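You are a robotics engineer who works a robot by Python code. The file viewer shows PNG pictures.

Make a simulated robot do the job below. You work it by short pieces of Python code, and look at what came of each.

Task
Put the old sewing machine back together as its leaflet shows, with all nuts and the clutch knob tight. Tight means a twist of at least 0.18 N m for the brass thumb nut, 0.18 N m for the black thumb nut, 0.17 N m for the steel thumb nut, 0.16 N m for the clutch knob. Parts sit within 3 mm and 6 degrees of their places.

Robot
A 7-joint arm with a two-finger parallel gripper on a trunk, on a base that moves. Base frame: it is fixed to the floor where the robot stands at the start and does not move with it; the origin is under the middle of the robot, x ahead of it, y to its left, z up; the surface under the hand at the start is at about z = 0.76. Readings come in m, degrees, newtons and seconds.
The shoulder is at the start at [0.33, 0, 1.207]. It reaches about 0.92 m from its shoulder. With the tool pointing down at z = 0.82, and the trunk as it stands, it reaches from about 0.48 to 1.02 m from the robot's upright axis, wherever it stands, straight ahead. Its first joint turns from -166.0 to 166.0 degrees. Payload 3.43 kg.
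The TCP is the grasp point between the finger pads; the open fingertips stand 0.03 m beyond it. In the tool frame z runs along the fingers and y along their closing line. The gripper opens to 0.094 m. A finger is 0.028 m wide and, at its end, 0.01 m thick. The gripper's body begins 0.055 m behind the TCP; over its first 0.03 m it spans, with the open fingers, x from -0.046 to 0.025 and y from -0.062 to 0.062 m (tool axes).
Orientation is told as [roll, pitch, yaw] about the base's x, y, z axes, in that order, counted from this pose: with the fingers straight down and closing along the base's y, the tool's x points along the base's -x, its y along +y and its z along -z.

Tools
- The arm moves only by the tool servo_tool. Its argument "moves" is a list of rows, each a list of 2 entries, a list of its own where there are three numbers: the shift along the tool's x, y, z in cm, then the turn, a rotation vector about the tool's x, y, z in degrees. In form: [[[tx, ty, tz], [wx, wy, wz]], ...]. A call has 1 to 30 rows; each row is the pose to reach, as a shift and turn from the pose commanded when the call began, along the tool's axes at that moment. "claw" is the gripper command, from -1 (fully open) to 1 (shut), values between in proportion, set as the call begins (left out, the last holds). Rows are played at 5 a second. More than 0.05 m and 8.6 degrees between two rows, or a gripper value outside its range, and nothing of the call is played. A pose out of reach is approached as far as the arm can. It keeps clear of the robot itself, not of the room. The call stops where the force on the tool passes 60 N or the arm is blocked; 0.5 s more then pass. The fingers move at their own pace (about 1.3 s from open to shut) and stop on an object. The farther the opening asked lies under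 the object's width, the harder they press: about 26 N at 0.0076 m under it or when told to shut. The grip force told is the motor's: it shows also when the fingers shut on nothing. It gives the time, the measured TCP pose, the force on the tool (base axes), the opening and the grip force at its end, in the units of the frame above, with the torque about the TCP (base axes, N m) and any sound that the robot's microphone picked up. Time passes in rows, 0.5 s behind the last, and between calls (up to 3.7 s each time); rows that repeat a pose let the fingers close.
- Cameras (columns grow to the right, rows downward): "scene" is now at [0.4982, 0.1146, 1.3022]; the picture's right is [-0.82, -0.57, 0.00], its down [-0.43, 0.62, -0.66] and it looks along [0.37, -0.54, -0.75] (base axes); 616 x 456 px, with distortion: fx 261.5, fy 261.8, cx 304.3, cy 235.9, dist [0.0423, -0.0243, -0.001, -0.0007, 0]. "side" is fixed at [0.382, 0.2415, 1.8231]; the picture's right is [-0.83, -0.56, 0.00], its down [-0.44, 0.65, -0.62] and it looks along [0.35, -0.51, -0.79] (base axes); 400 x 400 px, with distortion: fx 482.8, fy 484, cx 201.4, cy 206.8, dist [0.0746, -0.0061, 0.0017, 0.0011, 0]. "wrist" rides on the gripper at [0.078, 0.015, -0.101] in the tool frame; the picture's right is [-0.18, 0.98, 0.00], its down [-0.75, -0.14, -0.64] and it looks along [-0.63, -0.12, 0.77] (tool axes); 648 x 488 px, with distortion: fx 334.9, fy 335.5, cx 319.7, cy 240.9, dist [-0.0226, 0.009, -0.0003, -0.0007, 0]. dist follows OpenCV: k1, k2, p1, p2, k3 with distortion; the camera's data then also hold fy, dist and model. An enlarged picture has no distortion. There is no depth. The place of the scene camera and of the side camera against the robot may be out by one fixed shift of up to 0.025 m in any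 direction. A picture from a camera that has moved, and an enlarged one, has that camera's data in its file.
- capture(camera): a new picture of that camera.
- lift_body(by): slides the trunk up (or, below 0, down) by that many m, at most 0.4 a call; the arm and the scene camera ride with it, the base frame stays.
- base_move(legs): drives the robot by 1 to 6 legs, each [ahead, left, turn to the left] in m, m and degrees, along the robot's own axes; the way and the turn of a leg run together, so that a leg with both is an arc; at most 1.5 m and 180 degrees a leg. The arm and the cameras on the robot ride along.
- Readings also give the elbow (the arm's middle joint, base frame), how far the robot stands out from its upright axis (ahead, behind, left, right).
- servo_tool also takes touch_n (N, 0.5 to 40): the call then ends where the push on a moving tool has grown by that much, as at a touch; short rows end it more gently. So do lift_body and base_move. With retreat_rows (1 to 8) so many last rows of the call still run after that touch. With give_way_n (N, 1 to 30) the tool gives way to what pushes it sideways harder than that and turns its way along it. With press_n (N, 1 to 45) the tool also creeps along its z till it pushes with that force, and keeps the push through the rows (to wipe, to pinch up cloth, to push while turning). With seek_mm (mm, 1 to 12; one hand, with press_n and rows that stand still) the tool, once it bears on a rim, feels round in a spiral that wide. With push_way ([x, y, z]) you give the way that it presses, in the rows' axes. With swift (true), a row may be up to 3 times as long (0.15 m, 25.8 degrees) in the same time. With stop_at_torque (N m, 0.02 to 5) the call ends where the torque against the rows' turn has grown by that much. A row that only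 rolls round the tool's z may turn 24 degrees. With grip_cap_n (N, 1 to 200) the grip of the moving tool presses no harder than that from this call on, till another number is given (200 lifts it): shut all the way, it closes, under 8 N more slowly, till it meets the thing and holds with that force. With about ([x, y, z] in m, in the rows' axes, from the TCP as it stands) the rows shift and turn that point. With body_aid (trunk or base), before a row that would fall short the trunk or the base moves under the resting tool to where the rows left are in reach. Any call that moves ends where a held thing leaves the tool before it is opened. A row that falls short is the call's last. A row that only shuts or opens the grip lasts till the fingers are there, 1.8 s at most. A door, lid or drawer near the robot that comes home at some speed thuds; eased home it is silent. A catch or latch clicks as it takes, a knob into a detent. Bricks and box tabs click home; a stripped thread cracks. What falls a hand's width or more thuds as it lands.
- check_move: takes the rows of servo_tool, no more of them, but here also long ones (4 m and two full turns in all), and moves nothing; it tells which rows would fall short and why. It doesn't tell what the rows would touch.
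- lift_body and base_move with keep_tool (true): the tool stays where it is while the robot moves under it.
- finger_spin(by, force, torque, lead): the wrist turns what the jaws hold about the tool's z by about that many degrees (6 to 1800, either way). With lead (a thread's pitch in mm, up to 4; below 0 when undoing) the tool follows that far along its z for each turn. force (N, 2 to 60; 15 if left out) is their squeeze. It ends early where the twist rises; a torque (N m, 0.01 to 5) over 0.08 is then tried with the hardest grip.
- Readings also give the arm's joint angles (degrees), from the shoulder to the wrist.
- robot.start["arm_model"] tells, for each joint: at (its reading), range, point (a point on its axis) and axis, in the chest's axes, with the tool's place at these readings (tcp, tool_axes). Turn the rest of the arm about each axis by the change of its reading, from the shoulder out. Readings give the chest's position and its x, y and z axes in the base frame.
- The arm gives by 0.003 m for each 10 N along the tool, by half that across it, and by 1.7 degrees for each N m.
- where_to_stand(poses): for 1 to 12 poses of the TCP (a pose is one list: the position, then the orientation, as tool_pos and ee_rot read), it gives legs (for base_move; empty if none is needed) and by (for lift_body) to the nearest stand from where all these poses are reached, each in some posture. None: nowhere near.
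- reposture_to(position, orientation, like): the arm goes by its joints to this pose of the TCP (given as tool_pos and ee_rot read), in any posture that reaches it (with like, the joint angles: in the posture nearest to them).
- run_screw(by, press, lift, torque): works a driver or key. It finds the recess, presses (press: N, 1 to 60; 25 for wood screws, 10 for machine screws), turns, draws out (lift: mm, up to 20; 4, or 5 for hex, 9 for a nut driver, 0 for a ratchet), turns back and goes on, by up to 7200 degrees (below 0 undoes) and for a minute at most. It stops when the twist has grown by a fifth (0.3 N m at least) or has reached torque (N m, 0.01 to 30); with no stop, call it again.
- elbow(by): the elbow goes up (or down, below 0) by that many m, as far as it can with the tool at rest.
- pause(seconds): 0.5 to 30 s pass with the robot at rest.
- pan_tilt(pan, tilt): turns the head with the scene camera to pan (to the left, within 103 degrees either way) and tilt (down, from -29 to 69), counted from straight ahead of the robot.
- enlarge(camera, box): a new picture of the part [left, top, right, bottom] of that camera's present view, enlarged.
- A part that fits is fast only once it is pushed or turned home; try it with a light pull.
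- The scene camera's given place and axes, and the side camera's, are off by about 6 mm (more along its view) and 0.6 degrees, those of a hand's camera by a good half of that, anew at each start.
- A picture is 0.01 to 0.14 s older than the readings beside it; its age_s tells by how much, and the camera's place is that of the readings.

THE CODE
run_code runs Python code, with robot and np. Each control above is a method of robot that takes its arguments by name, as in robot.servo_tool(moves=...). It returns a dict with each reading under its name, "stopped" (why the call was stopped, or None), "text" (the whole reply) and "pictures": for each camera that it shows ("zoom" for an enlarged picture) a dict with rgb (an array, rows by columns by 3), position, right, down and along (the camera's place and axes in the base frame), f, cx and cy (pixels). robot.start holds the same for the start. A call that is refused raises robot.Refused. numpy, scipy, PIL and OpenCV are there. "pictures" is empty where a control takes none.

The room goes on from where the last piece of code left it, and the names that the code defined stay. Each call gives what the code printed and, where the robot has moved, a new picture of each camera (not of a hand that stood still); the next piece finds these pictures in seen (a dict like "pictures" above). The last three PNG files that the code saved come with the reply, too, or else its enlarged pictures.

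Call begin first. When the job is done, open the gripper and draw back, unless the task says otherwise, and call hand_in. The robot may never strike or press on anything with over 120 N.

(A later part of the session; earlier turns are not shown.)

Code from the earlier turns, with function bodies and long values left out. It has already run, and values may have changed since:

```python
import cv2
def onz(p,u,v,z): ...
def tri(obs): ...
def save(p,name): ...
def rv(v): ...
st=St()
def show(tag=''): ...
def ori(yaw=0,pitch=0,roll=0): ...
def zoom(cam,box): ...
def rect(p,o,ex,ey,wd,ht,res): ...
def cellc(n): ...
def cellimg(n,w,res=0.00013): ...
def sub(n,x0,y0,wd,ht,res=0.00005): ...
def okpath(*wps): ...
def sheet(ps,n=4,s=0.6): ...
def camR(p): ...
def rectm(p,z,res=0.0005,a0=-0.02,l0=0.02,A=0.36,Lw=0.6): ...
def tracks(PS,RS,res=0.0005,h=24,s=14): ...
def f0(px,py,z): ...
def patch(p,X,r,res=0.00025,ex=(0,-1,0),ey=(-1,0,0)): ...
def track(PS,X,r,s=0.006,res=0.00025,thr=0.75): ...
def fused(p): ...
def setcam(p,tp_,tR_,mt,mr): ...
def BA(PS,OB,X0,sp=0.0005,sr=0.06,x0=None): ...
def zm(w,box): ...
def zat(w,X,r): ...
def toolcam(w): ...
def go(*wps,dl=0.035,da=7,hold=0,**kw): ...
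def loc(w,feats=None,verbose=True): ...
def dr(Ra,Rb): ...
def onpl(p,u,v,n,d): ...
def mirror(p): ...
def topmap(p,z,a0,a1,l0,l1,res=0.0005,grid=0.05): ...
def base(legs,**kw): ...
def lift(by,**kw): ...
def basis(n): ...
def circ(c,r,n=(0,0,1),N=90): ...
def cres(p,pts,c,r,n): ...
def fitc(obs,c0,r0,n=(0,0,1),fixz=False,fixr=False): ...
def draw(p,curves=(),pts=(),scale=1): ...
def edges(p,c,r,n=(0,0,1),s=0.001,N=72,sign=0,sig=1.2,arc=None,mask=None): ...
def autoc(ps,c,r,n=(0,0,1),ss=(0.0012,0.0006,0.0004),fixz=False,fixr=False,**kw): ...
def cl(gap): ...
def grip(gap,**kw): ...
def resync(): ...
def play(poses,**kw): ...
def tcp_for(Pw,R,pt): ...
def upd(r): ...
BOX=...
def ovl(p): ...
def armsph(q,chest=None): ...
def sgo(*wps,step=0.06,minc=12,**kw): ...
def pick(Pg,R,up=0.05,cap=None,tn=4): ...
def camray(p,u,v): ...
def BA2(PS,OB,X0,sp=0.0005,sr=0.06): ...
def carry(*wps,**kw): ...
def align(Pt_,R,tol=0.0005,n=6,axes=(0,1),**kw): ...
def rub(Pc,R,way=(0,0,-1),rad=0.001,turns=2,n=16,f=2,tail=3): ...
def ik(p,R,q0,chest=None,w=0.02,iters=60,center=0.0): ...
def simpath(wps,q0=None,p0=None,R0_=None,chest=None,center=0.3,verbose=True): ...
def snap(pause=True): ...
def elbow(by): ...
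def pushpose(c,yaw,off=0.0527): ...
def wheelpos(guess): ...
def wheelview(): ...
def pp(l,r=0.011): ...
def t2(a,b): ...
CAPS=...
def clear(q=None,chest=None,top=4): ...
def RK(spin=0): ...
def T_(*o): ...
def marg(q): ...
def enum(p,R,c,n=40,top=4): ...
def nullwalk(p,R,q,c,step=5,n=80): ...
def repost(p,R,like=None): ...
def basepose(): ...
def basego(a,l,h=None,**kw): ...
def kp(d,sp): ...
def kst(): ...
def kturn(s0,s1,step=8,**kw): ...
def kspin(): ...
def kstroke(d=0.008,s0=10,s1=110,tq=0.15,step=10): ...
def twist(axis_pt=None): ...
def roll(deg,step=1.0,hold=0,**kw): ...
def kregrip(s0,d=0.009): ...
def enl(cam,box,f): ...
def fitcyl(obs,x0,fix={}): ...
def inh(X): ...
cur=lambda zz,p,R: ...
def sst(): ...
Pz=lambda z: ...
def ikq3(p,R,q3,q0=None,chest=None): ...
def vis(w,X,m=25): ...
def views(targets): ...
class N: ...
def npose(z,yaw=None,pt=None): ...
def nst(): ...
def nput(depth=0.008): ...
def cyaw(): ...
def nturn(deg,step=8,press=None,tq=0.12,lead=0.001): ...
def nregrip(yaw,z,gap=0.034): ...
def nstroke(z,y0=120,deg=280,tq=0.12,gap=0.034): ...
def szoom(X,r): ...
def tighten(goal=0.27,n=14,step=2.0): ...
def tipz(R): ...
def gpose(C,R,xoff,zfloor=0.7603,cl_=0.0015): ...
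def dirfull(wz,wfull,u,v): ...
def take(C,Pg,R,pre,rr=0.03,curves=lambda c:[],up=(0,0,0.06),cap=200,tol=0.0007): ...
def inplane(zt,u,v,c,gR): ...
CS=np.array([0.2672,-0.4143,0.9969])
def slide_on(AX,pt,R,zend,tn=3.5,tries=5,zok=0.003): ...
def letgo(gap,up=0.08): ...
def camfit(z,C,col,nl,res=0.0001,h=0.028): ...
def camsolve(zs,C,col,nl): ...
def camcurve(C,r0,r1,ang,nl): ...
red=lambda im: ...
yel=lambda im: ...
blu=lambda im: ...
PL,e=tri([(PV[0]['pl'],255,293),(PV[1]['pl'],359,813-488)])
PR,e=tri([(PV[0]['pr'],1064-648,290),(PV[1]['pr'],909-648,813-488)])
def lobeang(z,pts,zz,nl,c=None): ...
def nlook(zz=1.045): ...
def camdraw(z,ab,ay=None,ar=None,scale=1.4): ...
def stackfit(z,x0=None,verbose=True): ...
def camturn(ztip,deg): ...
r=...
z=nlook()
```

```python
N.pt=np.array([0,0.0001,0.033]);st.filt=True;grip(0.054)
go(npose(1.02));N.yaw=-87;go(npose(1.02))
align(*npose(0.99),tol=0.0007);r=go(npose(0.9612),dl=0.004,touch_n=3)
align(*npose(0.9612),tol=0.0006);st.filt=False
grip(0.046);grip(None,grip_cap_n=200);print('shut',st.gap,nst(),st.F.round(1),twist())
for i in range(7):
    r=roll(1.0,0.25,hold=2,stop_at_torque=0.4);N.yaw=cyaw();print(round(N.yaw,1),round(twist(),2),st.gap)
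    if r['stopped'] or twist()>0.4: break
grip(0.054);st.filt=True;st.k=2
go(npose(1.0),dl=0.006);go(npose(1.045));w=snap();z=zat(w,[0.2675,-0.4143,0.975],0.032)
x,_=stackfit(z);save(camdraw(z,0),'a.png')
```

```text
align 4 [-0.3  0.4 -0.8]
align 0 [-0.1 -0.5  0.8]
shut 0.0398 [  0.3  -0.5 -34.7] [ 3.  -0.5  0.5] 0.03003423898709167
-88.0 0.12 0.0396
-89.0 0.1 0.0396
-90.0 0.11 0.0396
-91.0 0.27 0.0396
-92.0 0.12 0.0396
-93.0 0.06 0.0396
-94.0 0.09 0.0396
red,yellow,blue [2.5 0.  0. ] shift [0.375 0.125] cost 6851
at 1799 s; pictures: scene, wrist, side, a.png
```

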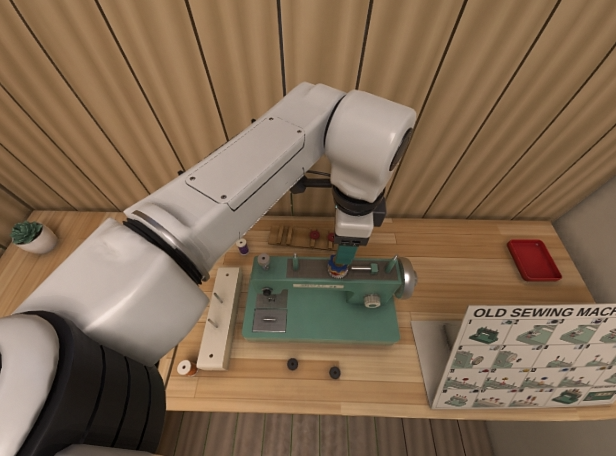

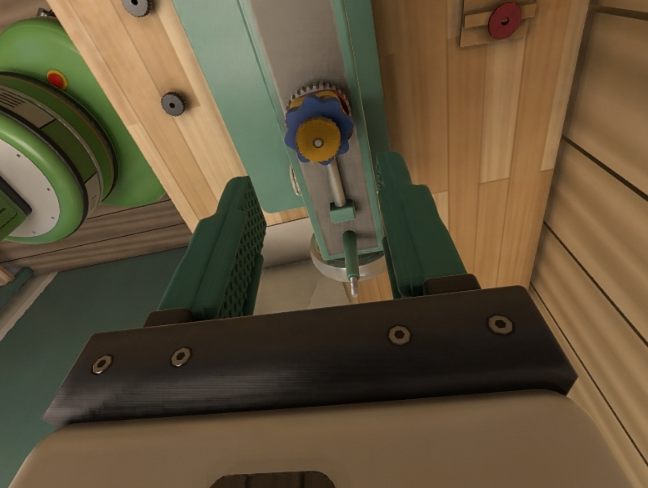

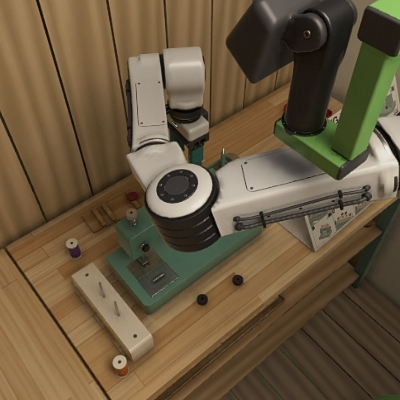

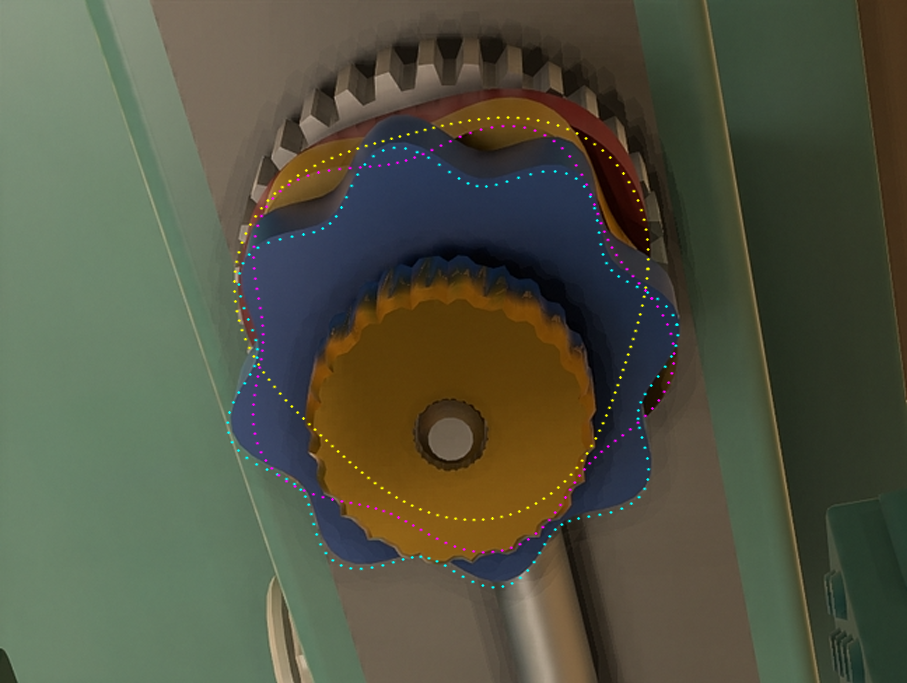

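```python
CAPS['stack']=(np.array([CS[0],CS[1],0.93]),np.array([CS[0],CS[1],0.975]),0.024)
grip(0.036);go(npose(1.055))
N.ax=np.array([0.2688,-0.2595,0.9892]);N.yaw=22
carry(npose(1.055),minc=30);go(npose(1.005),dl=0.015);align(*npose(1.0),tol=0.0008);go(npose(0.9785),dl=0.005,touch_n=4)
nregrip(22,0.9772,gap=0.036)
for i in range(10):
    r=nturn(6,step=3,tq=None)
    if twist()>0.36 or st.gap>0.0235: break
```

```text
[(('body', 'postL'), 122), (('body', 'snut'), 141), (('flange', 'postL'), 154), (('flange', 'snut'), 167)]
align 2 [ 0.5 -0.2 -0.5]
regrip 1 [ -0.   -0.5 -12.4] [  1.1   0.4 -12.1] 0.0225 [ 2.8 -0.4  0.9] 0.08 [(('body', 'postL'), 52)]
turn 16 [  0.5   0.3 -11.8] F [-0.1 -0.2  1.7] tw 0.32 0.0233 q [ 87.9 -21.1] [(('body', 'postL'), 50)]
turn 10 [  0.1   0.  -12. ] F [ 2.6 -0.9  1.1] tw 0.26 0.0236 q [ 88.3 -14.9] [(('body', 'postL'), 50)]
at 1813 s; pictures: scene, wrist, side
```

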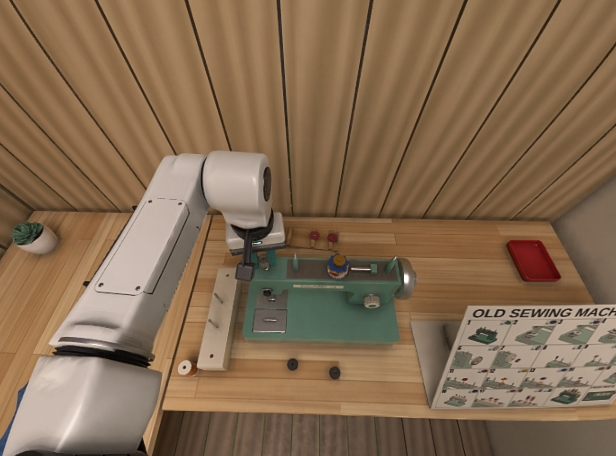

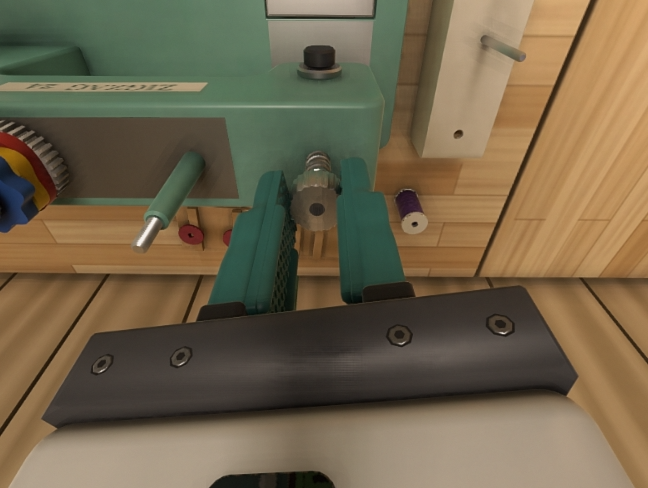

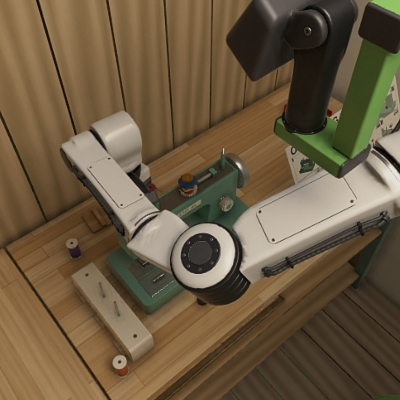

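```python
grip(0.038);st.filt=True;st.k=1
go(npose(1.0),dl=0.005);go(npose(1.05));grip(0.078)
CV=[]
HT={'hf':([0.109,-0.136,0.8185],0.012),'hb':([0.307,-0.136,0.8185],0.012)}
for P,yaw in (([0.21,-0.13,1.02],-90),([0.20,-0.136,0.96],-90),([0.12,-0.136,0.97],0),([0.27,-0.136,0.97],0)):
    if not carry((P,ori(yaw,0)),minc=30): break
    if st.q[2]<95: elbow(0.04)
    CV.append(views(HT))
save(np.hstack([CV[0]['w']['rgb'],CV[1]['w']['rgb']]),'b.png')
save(np.vstack([np.hstack([cv2.resize(d[k]['rgb'],(324,244)) if k in d else np.zeros((244,324,3),np.uint8) for d in CV]) for k in ('hf','hb')]),'a.png')
```

```text
[(('body', 'snut'), 124), (('body', 'arm'), 137), (('flange', 'snut'), 155), (('body', 'postL'), 164)]
elbow [-0.1006 -0.1614  1.3313] [-82.8  81.1 106.4  71.1 -86.3 -71.7 100.4] None [-0.7 -1.2  0.4]
['w', 'hf', 'hb']
[(('body', 'arm'), 84), (('body', 'snut'), 90), (('flange', 'snut'), 112), (('flange', 'arm'), 116)]
['w', 'hf', 'hb']
[(('body', 'arm'), 134), (('body', 'snut'), 144), (('body', 'cpins'), 144), (('flange', 'arm'), 160)]
['w', 'hf', 'hb']
[(('body', 'snut'), 68), (('body', 'arm'), 83), (('flange', 'snut'), 105), (('flange', 'arm'), 121)]
['w', 'hb']
at 1834 s; pictures: scene, wrist, side, b.png, a.png
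```

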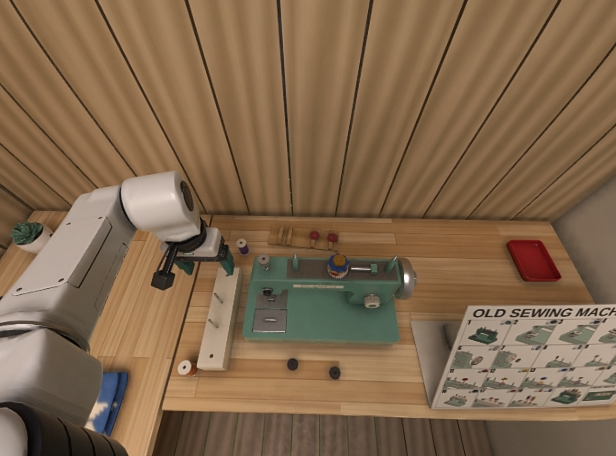

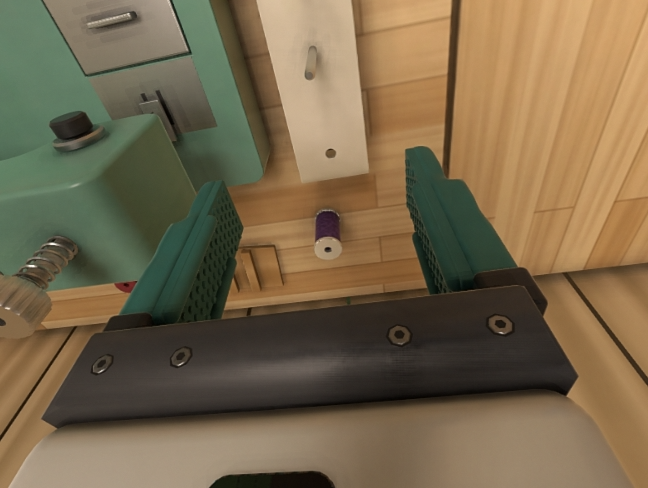

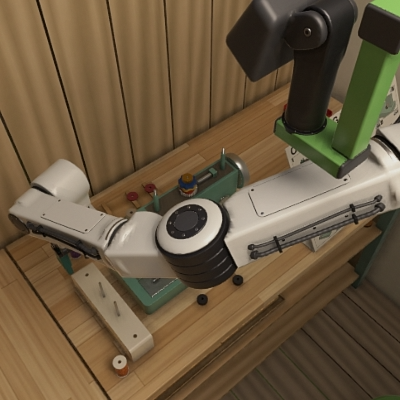

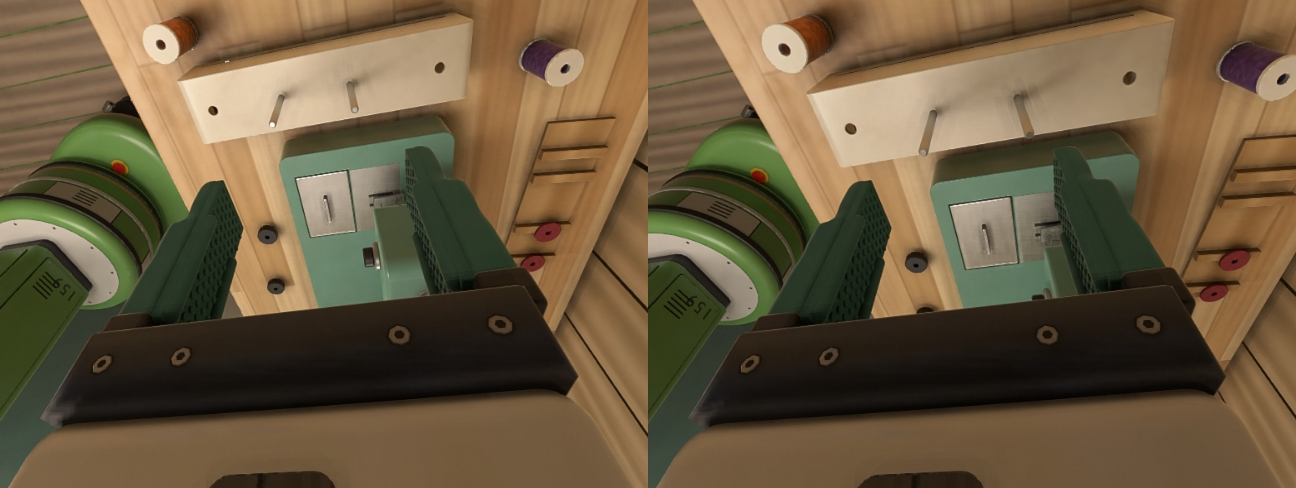

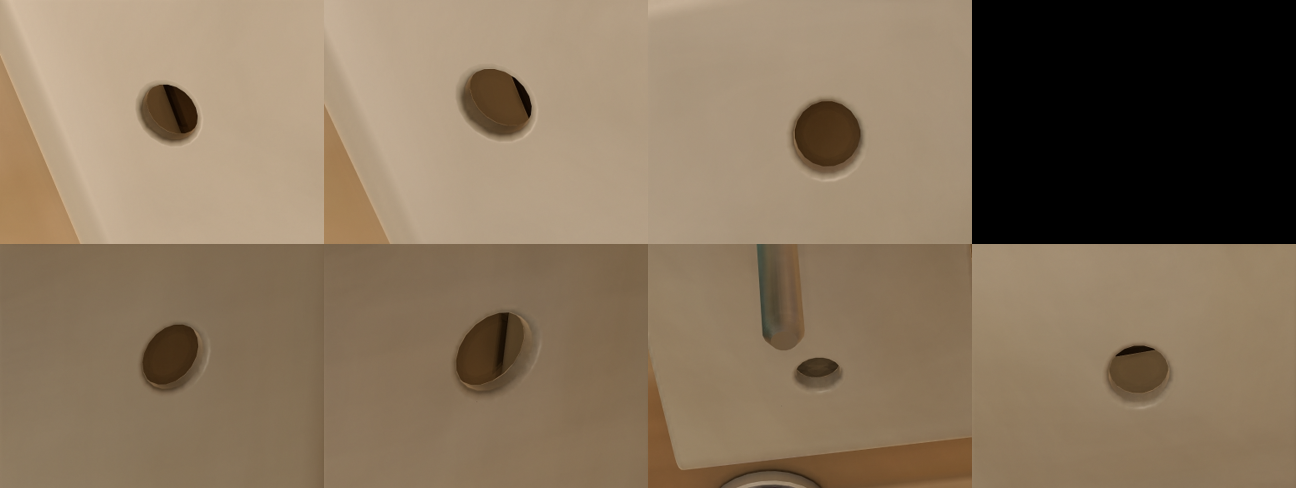

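```python
HF,e=tri([(CV[0]['hf'],338,226),(CV[1]['hf'],348,206),(CV[2]['hf'],360,278)]);print(HF,e)
HB,e=tri([(CV[0]['hb'],350,226),(CV[1]['hb'],348,216),(CV[2]['hb'],342,260),(CV[3]['hb'],334,264)]);print(HB,e)
print(np.linalg.norm(HF-HB),np.degrees(np.arctan2(*(HB-HF)[[1,0]])),(HF+HB)/2)
print(np.degrees(np.arctan2(*(PL-PR)[[1,0]])),(PL+PR)/2)
save(topmap(CV[1]['w'],0.8185,0.07,0.35,-0.19,-0.08,res=0.0004,grid=0.02),'a.png')
for uv in [(274,124),(354,109)]: print(onz(CV[0]['w'],*uv,0.8805))
```

```text
[ 0.111  -0.1342  0.8191] [0.5, 0.5, 0.1]
[ 0.3082 -0.1349  0.8192] [0.4, 0.5, 0.3, 0.4]
0.1972171882619119 -0.20075863492956525 [ 0.2096 -0.1345  0.8191]
89.53519965657544 [ 0.2683 -0.4237  1.0201]
[ 0.1742 -0.1352  0.8805]
[ 0.2329 -0.1351  0.8805]
at 1834 s; pictures: a.png
```

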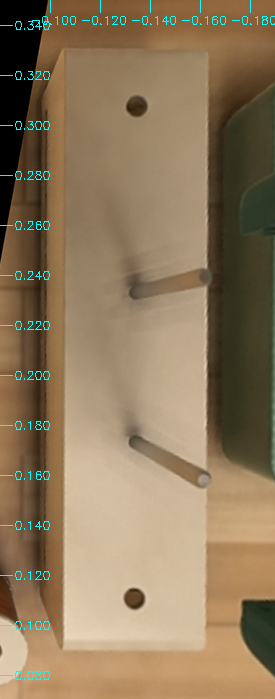

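```python
CC=(HF+HB)/2;Rc=ori(-0.2,0);Pg=np.array([CC[0],CC[1]-0.0002,0.832])
BOXc={k:BOX.pop(k) for k in ('cover','cpins')}
grip(0.073)
if sgo((Pg+[0,0,0.09],Rc),(Pg+[0,0,0.03],Rc),minc=15):
    align(Pg+[0,0,0.022],Rc,tol=0.0008)
    r=go((Pg,Rc),dl=0.003,touch_n=3);align(Pg,Rc,tol=0.0006,axes=(1,));print(((st.fp-Pg)*1e3).round(1),st.F.round(1),clear())
    grip(0.064);grip(None);show('grip');gp,gRc=st.fp.copy(),st.fR.copy()
    st.filt=False
    go((st.cp+[0,0,0.012],None),dl=0.003);show('up')
    w=snap();hf_t=gRc.T@(HF-gp);hb_t=gRc.T@(HB-gp);print(hf_t,hb_t)
    if vis(w,st.fp+st.fR@hf_t,10):
        z=zat(w,st.fp+st.fR@hf_t,0.012);save(draw(z,[circ(st.fp+st.fR@hf_t,0.004)]),'a.png')
```

```text
[(('body', 'arm'), 31), (('flange', 'arm'), 54), (('body', 'snut'), 64), (('flange', 'snut'), 79)]
align 1 [ 0.6  0.2 -0.8]
align 4 [-0.9  0.3 -0.2]
[-0.9  0.3 -0.2] [-0.6 -0.3  1.2] [(('body', 'arm'), 34), (('flange', 'arm'), 50), (('wrist', 'arm'), 69), (('body', 'snut'), 73)]
grip p [ 0.2086 -0.1346  0.8318] e [-0.1 -0.3 -0.1] F [-0.6 -0.5 -0.6] M [ 0.06 -0.03  0.01] gap 0.058 grip 25.6 q [-73.8, 61.1, 105.2, 43.3, -79.1, -59.2, 24.3] stop: None 
up p [ 0.2106 -0.1332  0.8426] e [-0.1 -0.3 -0.1] F [ 0.2 -0.4 -3.5] M [-0.02 -0.01  0.  ] gap 0.058 grip 26.4 q [-74.8, 62.2, 105.3, 46.0, -78.7, -60.4, 22.8] stop: None 
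[ 0.0983 -0.0006  0.0123] [-0.0989 -0.0009  0.0132]
at 1846 s; pictures: scene, wrist, side
```

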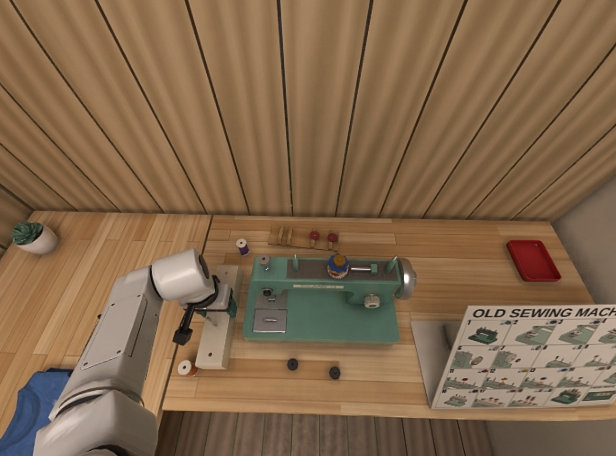

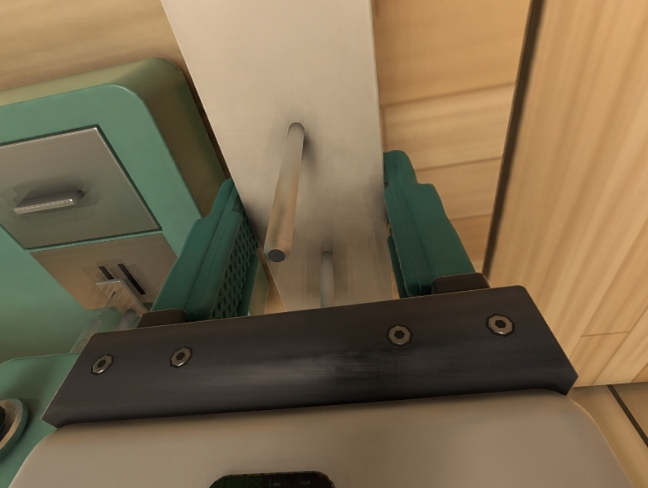

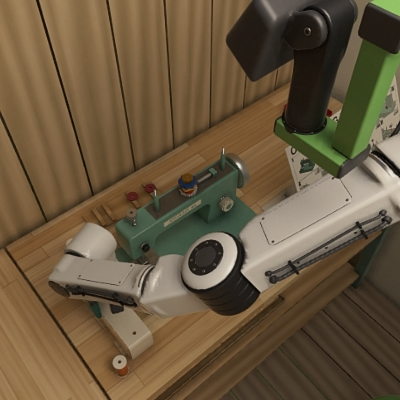

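```python
wt=toolcam(w);print('pin base',onpl(wt,296,130,np.array([0,0,1.]),0.0128),'tip',onpl(wt,277,255,np.array([0,0,1.]),0.0128-0.0615))
z=zat(w,st.fp+st.fR@[0.035,0,-0.02],0.035);zc0=toolcam(z)
cc_t=np.array([(hf_t[0]+hb_t[0])/2,0.0002,0.0128])
PM=(PL+PR)/2;Rcp=ori(89.55,0)
ok=sgo((np.array([0.2096,-0.133,0.90]),Rc),([0.2096,-0.125,1.125],Rc),step=0.07,minc=20)
if ok: ok=carry(([0.25,-0.30,1.125],ori(50,0)),(tcp_for([PM[0],PM[1],1.105],Rcp,cc_t),Rcp),minc=30)
show();w=snap();z=zat(w,st.fp+st.fR@[0.035,0,-0.02],0.035);save(np.hstack([zc0['rgb'],z['rgb']]),'a.png')
save(szoom([PM[0],PM[1],1.03],0.13)['rgb'],'b.png')
```

```text
pin base [ 0.0365 -0.0002  0.0128] tip [ 0.0345 -0.0008 -0.0487]
[(('body', 'snut'), 209), (('body', 'postL'), 225), (('body', 'arm'), 237), (('flange', 'snut'), 245)]
[(('body', 'postL'), 161), (('body', 'stack'), 170), (('body', 'shaft'), 171), (('body', 'postR'), 173)]
 p [ 0.2671 -0.4243  1.1152] e [-0.2  0.2 89.5] F [ 0.2 -0.3 -3.3] M [ 0.01 -0.02 -0.01] gap 0.058 grip 25.7 q [-63.5, 73.6, 86.0, 99.6, -74.3, -96.2, -123.5] stop: None
at 1856 s; pictures: scene, wrist, side, a.png, b.png
```

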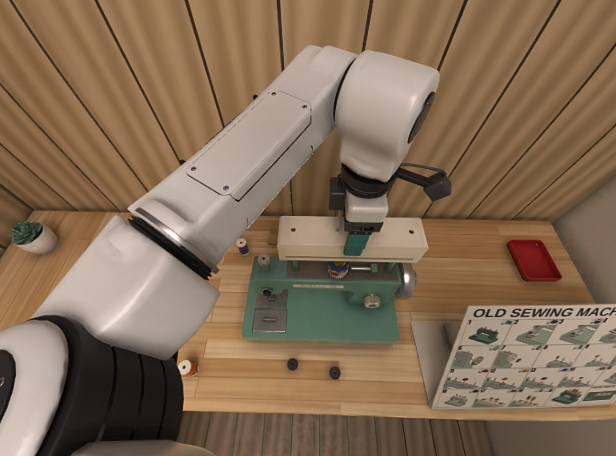

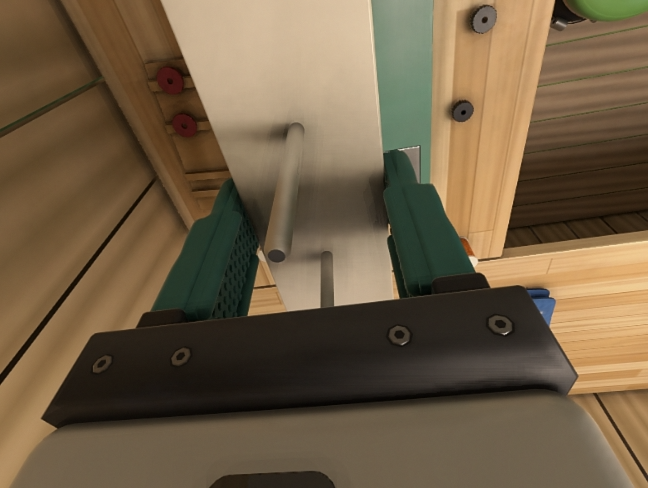

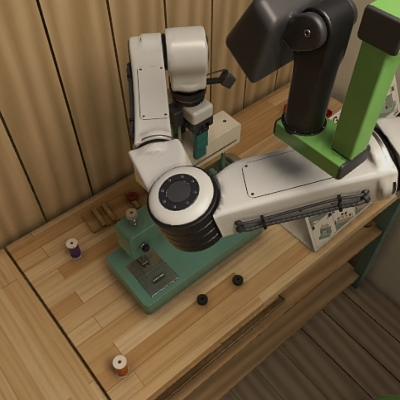

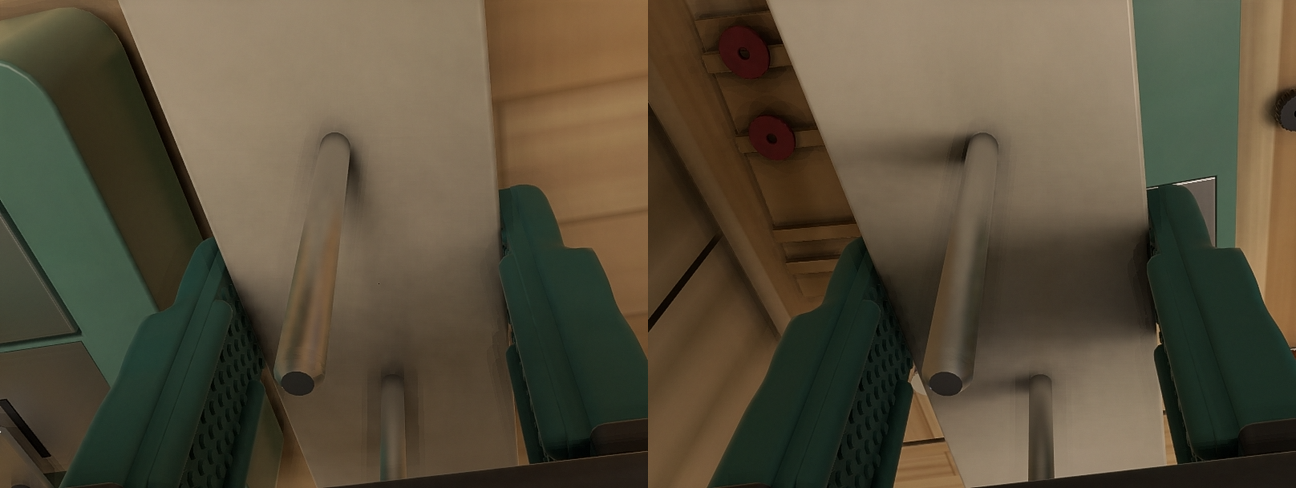

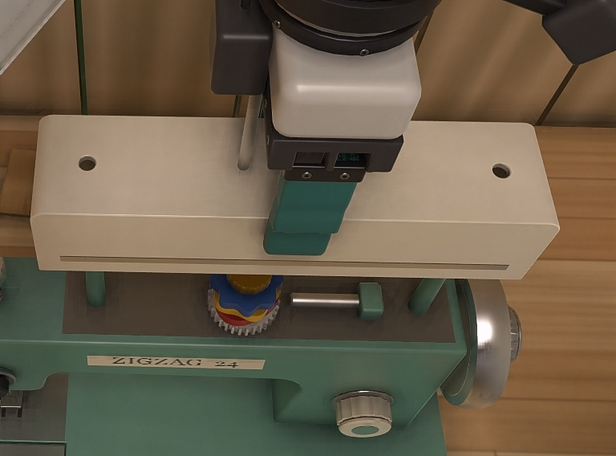

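```python
PM=np.array([0.2677,-0.4235,1.02])
Pc=lambda z,off=(0,0):tcp_for([PM[0]+off[0],PM[1]+off[1],z],Rcp,cc_t)
cst=lambda:((st.fp+st.fR@cc_t-[PM[0],PM[1],0])*1e3).round(1)
def align2(P,R,tol=0.0006,n=8):
    for i in range(n):
        if np.linalg.norm((st.fp-P)[:2])<tol and abs(st.fp[2]-P[2])<0.0015 and np.linalg.norm(dr(st.fR,R))<0.2: break
        go((P+[0,0,1e-5*(i%2+1)],R))
    print('align',i,((st.fp-P)*1e3).round(1),dr(st.fR,R).round(2))
_n=np.linalg.norm
st.filt=False
elbow(0.03)
# the filter ignores moves under load; the cover's own weight is no contact, so filter by hand
def goc(P,R,**kw):
    r=go((P,R),**kw)
    if not r['stopped']:
        st.k+=1;g=max(1/st.k,0.15);st.cp=st.cp+g*(st.fp-st.cp);st.cR=rv(g*dr(st.fR,st.cR))@st.cR
    return r
st.k=1
for zz in (1.095,1.09,1.085): goc(Pc(zz),Rcp);print(cst(),dr(st.fR,Rcp).round(2))
for zz in (1.07,1.05,1.035,1.028):
    r=goc(Pc(zz),Rcp,dl=0.004,touch_n=3);print(cst(),st.F.round(1))
    if r['stopped']: break
save(np.hstack([szoom([PL[0],PL[1],1.025],0.02)['rgb'],szoom([PR[0],PR[1],1.025],0.02)['rgb']]),'a.png')
```

```text
elbow [ 0.0156 -0.2126  1.3248] [ -63.3   78.8   91.1   99.3  -78.7  -90.6 -124.7] None [-0.8  0.7 -2.4]
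[  -0.9    0.5 1092.9] [-0.19 -0.22 -0.19]
[  -0.1   -1.  1089.8] [-0.13 -0.23  0.34]
[  -1.1    1.3 1084.8] [-0.05 -0.17  0.35]
[   0.7   -0.6 1070.7] [ 0.5  0.  -2.6]
[   1.1    0.5 1049.4] [ 0.5 -1.6 -3.7]
[   0.2    0.6 1034.5] [-0.4 -0.4 -4.2]
[   0.8    1.4 1030.2] [-0.6  0.  -3.6]
at 1864 s; pictures: scene, wrist, side, a.png
```

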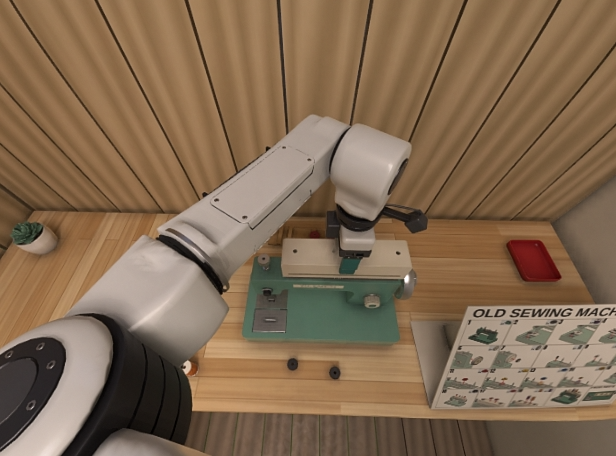

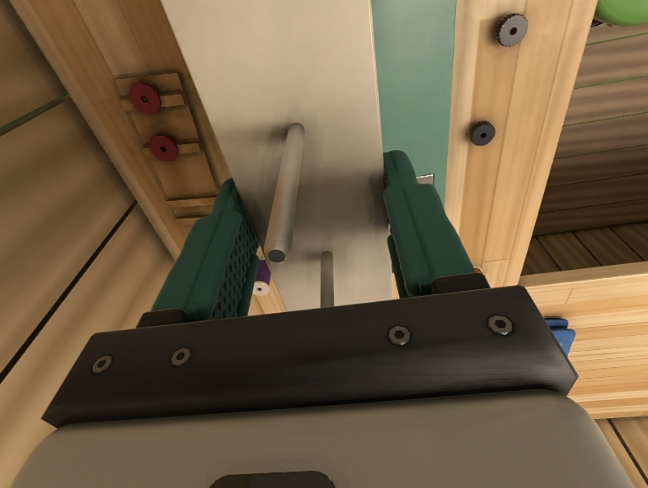

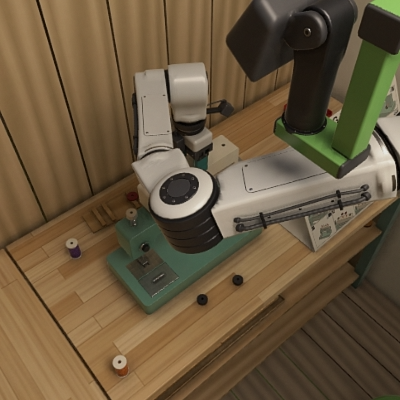

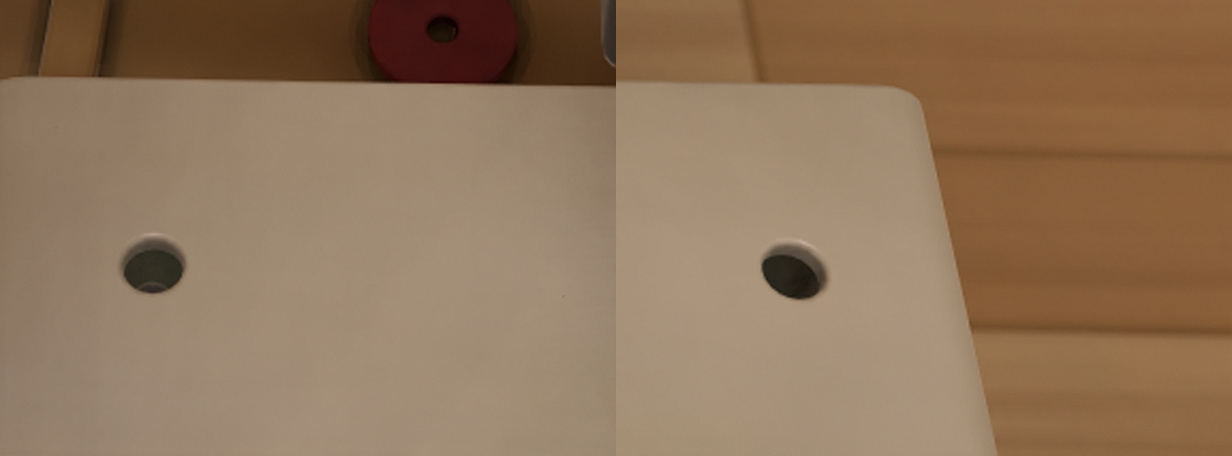

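```python
goc(Pc(1.026),Rcp);print(cst(),dr(st.fR,Rcp).round(2))
r=go((Pc(1.006),Rcp),dl=0.001,touch_n=3);print(cst(),st.F.round(1),st.M.round(2))
save(np.hstack([szoom([PL[0],PL[1],1.02],0.02)['rgb'],szoom([PR[0],PR[1],1.02],0.02)['rgb']]),'a.png')
```

```text
[   0.2   -0.1 1027.7] [ 0.11 -0.13  0.07]
STOPPED stopped in row 21: the force on the tool changed by as much 
[   0.1   -0.  1009. ] [-0.2 -1.3 -0.6] [ 0.06  0.11 -0.06]
at 1869 s; pictures: scene, wrist, side, a.png
```

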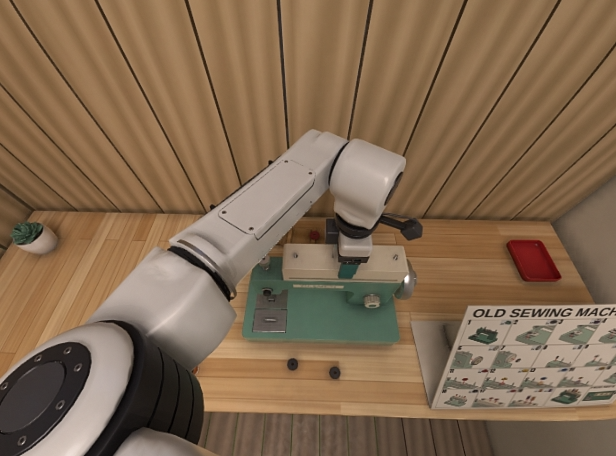

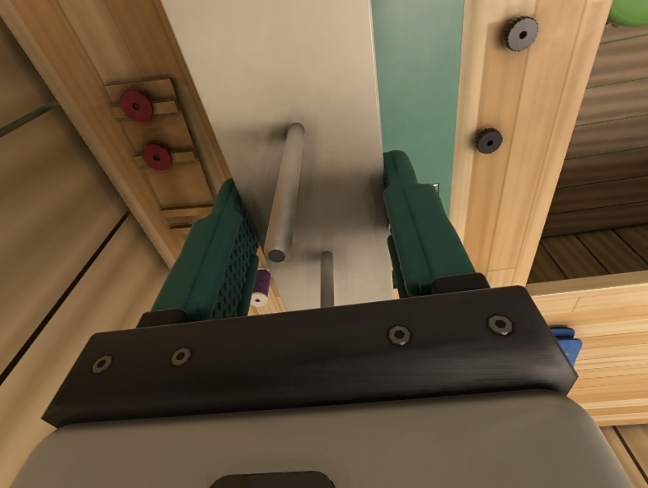

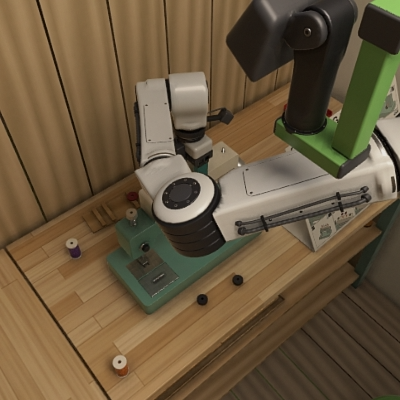

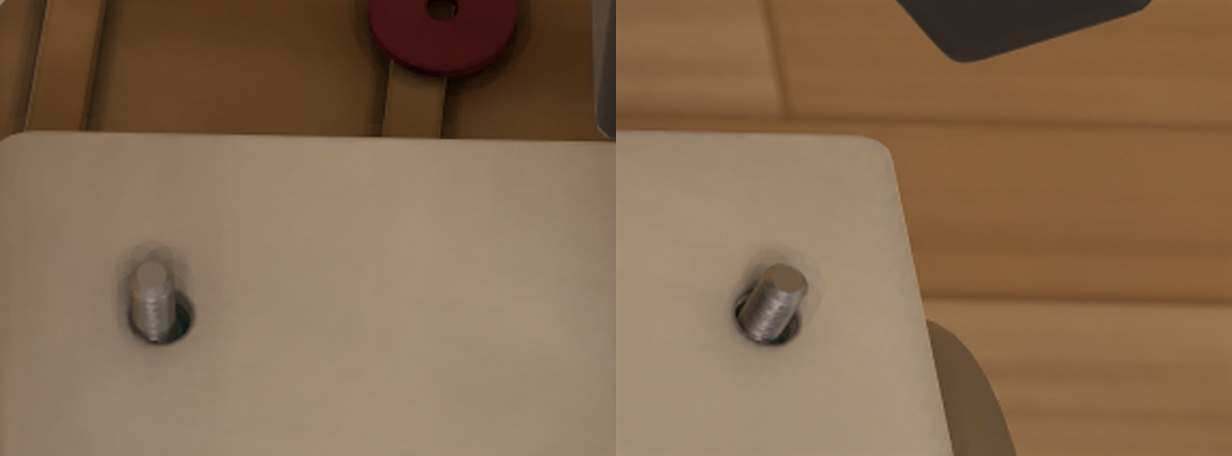

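```python
letgo(0.076,0.115)
BOX['cover']=([0.238,-0.545,0.95],[0.297,-0.302,1.009])
for k in('shaft','stack'): CAPS.pop(k)
CAPS['pinL']=(np.array([0.2679,-0.400,1.0]),np.array([0.2679,-0.400,1.069]),0.003)
CAPS['pinR']=(np.array([0.2675,-0.459,1.0]),np.array([0.2675,-0.459,1.069]),0.003)
save(szoom([PM[0],PM[1],0.99],0.12)['rgb'],'a.png')
K1=np.array([0.085,-0.42,0.7717]);K2=np.array([0.101,-0.319,0.7717])
wp=[([0.17,-0.42,1.13],ori(10,0)),([0.09,-0.39,1.0],ori(-30,0)),([0.085,-0.40,0.88],ori(-60,0)),([0.085,-0.42,0.793],ori(0,0))]
simpath(wp);
```

```text
[ 0.17 -0.42  1.13] [-74.  89. 100. 118. -85. -82. -54.] err 0.0 [(('body', 'pinL'), 128), (('body', 'pinR'), 134), (('flange', 'pinL'), 163)]
[ 0.09 -0.39  1.  ] [-86.  80. 117. 122. -66. -73. -12.] err 0.0 [(('body', 'cover'), 118), (('body', 'pinL'), 128), (('body', 'pinR'), 137)]
[ 0.085 -0.4    0.88 ] [-86.  67. 126. 109. -54. -68.  22.] err 0.0 [(('fore', 'cover'), 83), (('wrist', 'cover'), 86), (('body', 'arm'), 92)]
[ 0.085 -0.42   0.793] [-101.   43.  122.   98.  -36.  -75.  -18.] err 0.0 [(('body', 'bed'), 48), (('flange', 'bed'), 82), (('fore', 'cover'), 82)]
at 1874 s; pictures: scene, wrist, side, a.png
```

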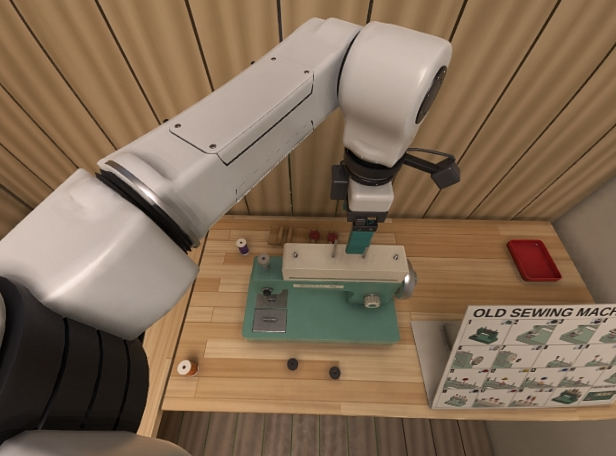

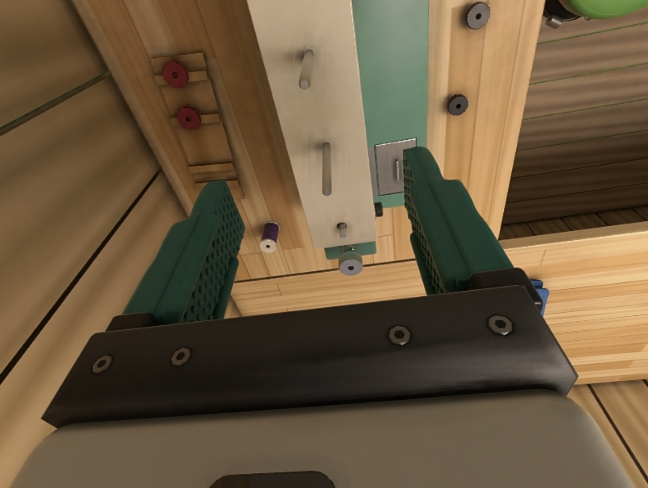

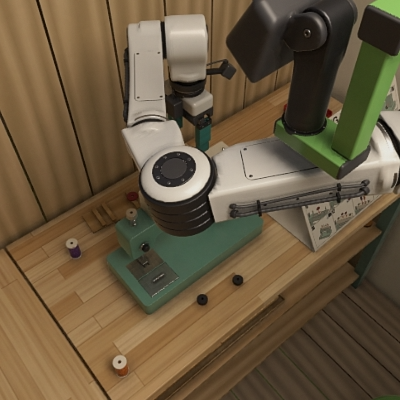

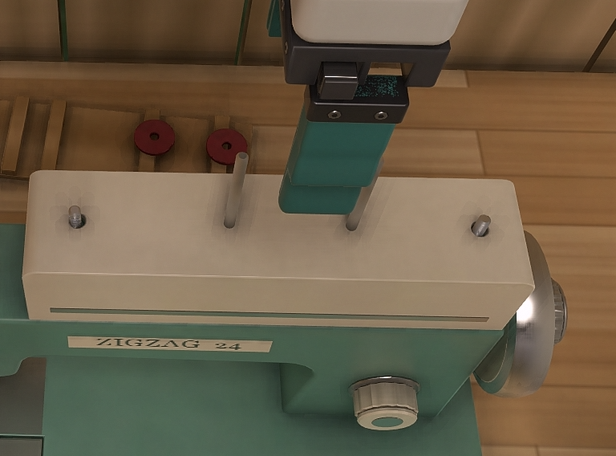

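```python
grip(0.042);basego(-0.55,-0.52,0)
KT={'k1':(K1,0.02),'k2':(K2,0.02)};KV=[]
carry(([0.13,-0.40,1.11],ori(0,0)),([0.085,-0.38,0.98],ori(-30,0)),minc=30)
for P,yaw in (([0.09,-0.34,0.88],-85),([0.095,-0.37,0.87],0),([0.085,-0.42,0.84],0)):
    if not carry((P,ori(yaw,0)),minc=30): break
    KV.append(views(KT))
show()
save(np.vstack([np.hstack([d[k]['rgb'] if k in d else np.zeros((488,648,3),np.uint8) for d in KV]) for k in ('k1','k2')]),'a.png')
```

```text
chest [-0.2238 -0.5147  1.3954] [-0.0031, -0.2471, -14.4] None
axis (array([-0.555 , -0.5155]), 0.6999999999999993)
[(('body', 'cover'), 111), (('body', 'pinL'), 131), (('flange', 'cover'), 132), (('flange', 'pinL'), 136)]
[(('body', 'arm'), 83), (('body', 'cover'), 84), (('fore', 'cover'), 90), (('wrist', 'cover'), 91)]
['w', 'k1', 'k2']
[(('fore', 'cover'), 81), (('wrist', 'cover'), 82), (('body', 'arm'), 90), (('body', 'cover'), 92)]
['w', 'k1', 'k2']
[(('fore', 'cover'), 69), (('wrist', 'cover'), 72), (('body', 'bed'), 90), (('fore', 'postL'), 94)]
['w', 'k1', 'k2']
 p [ 0.0857 -0.4202  0.8389] e [0.1 0.  0.1] F [-0.6 -0.2  0. ] M [-0.03 -0.01 -0.02] gap 0.0421 grip 0.1 q [-81.5, 55.9, 119.6, 98.7, -49.4, -71.5, -33.0] stop: None
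at 1894 s; pictures: scene, wrist, side, a.png
```

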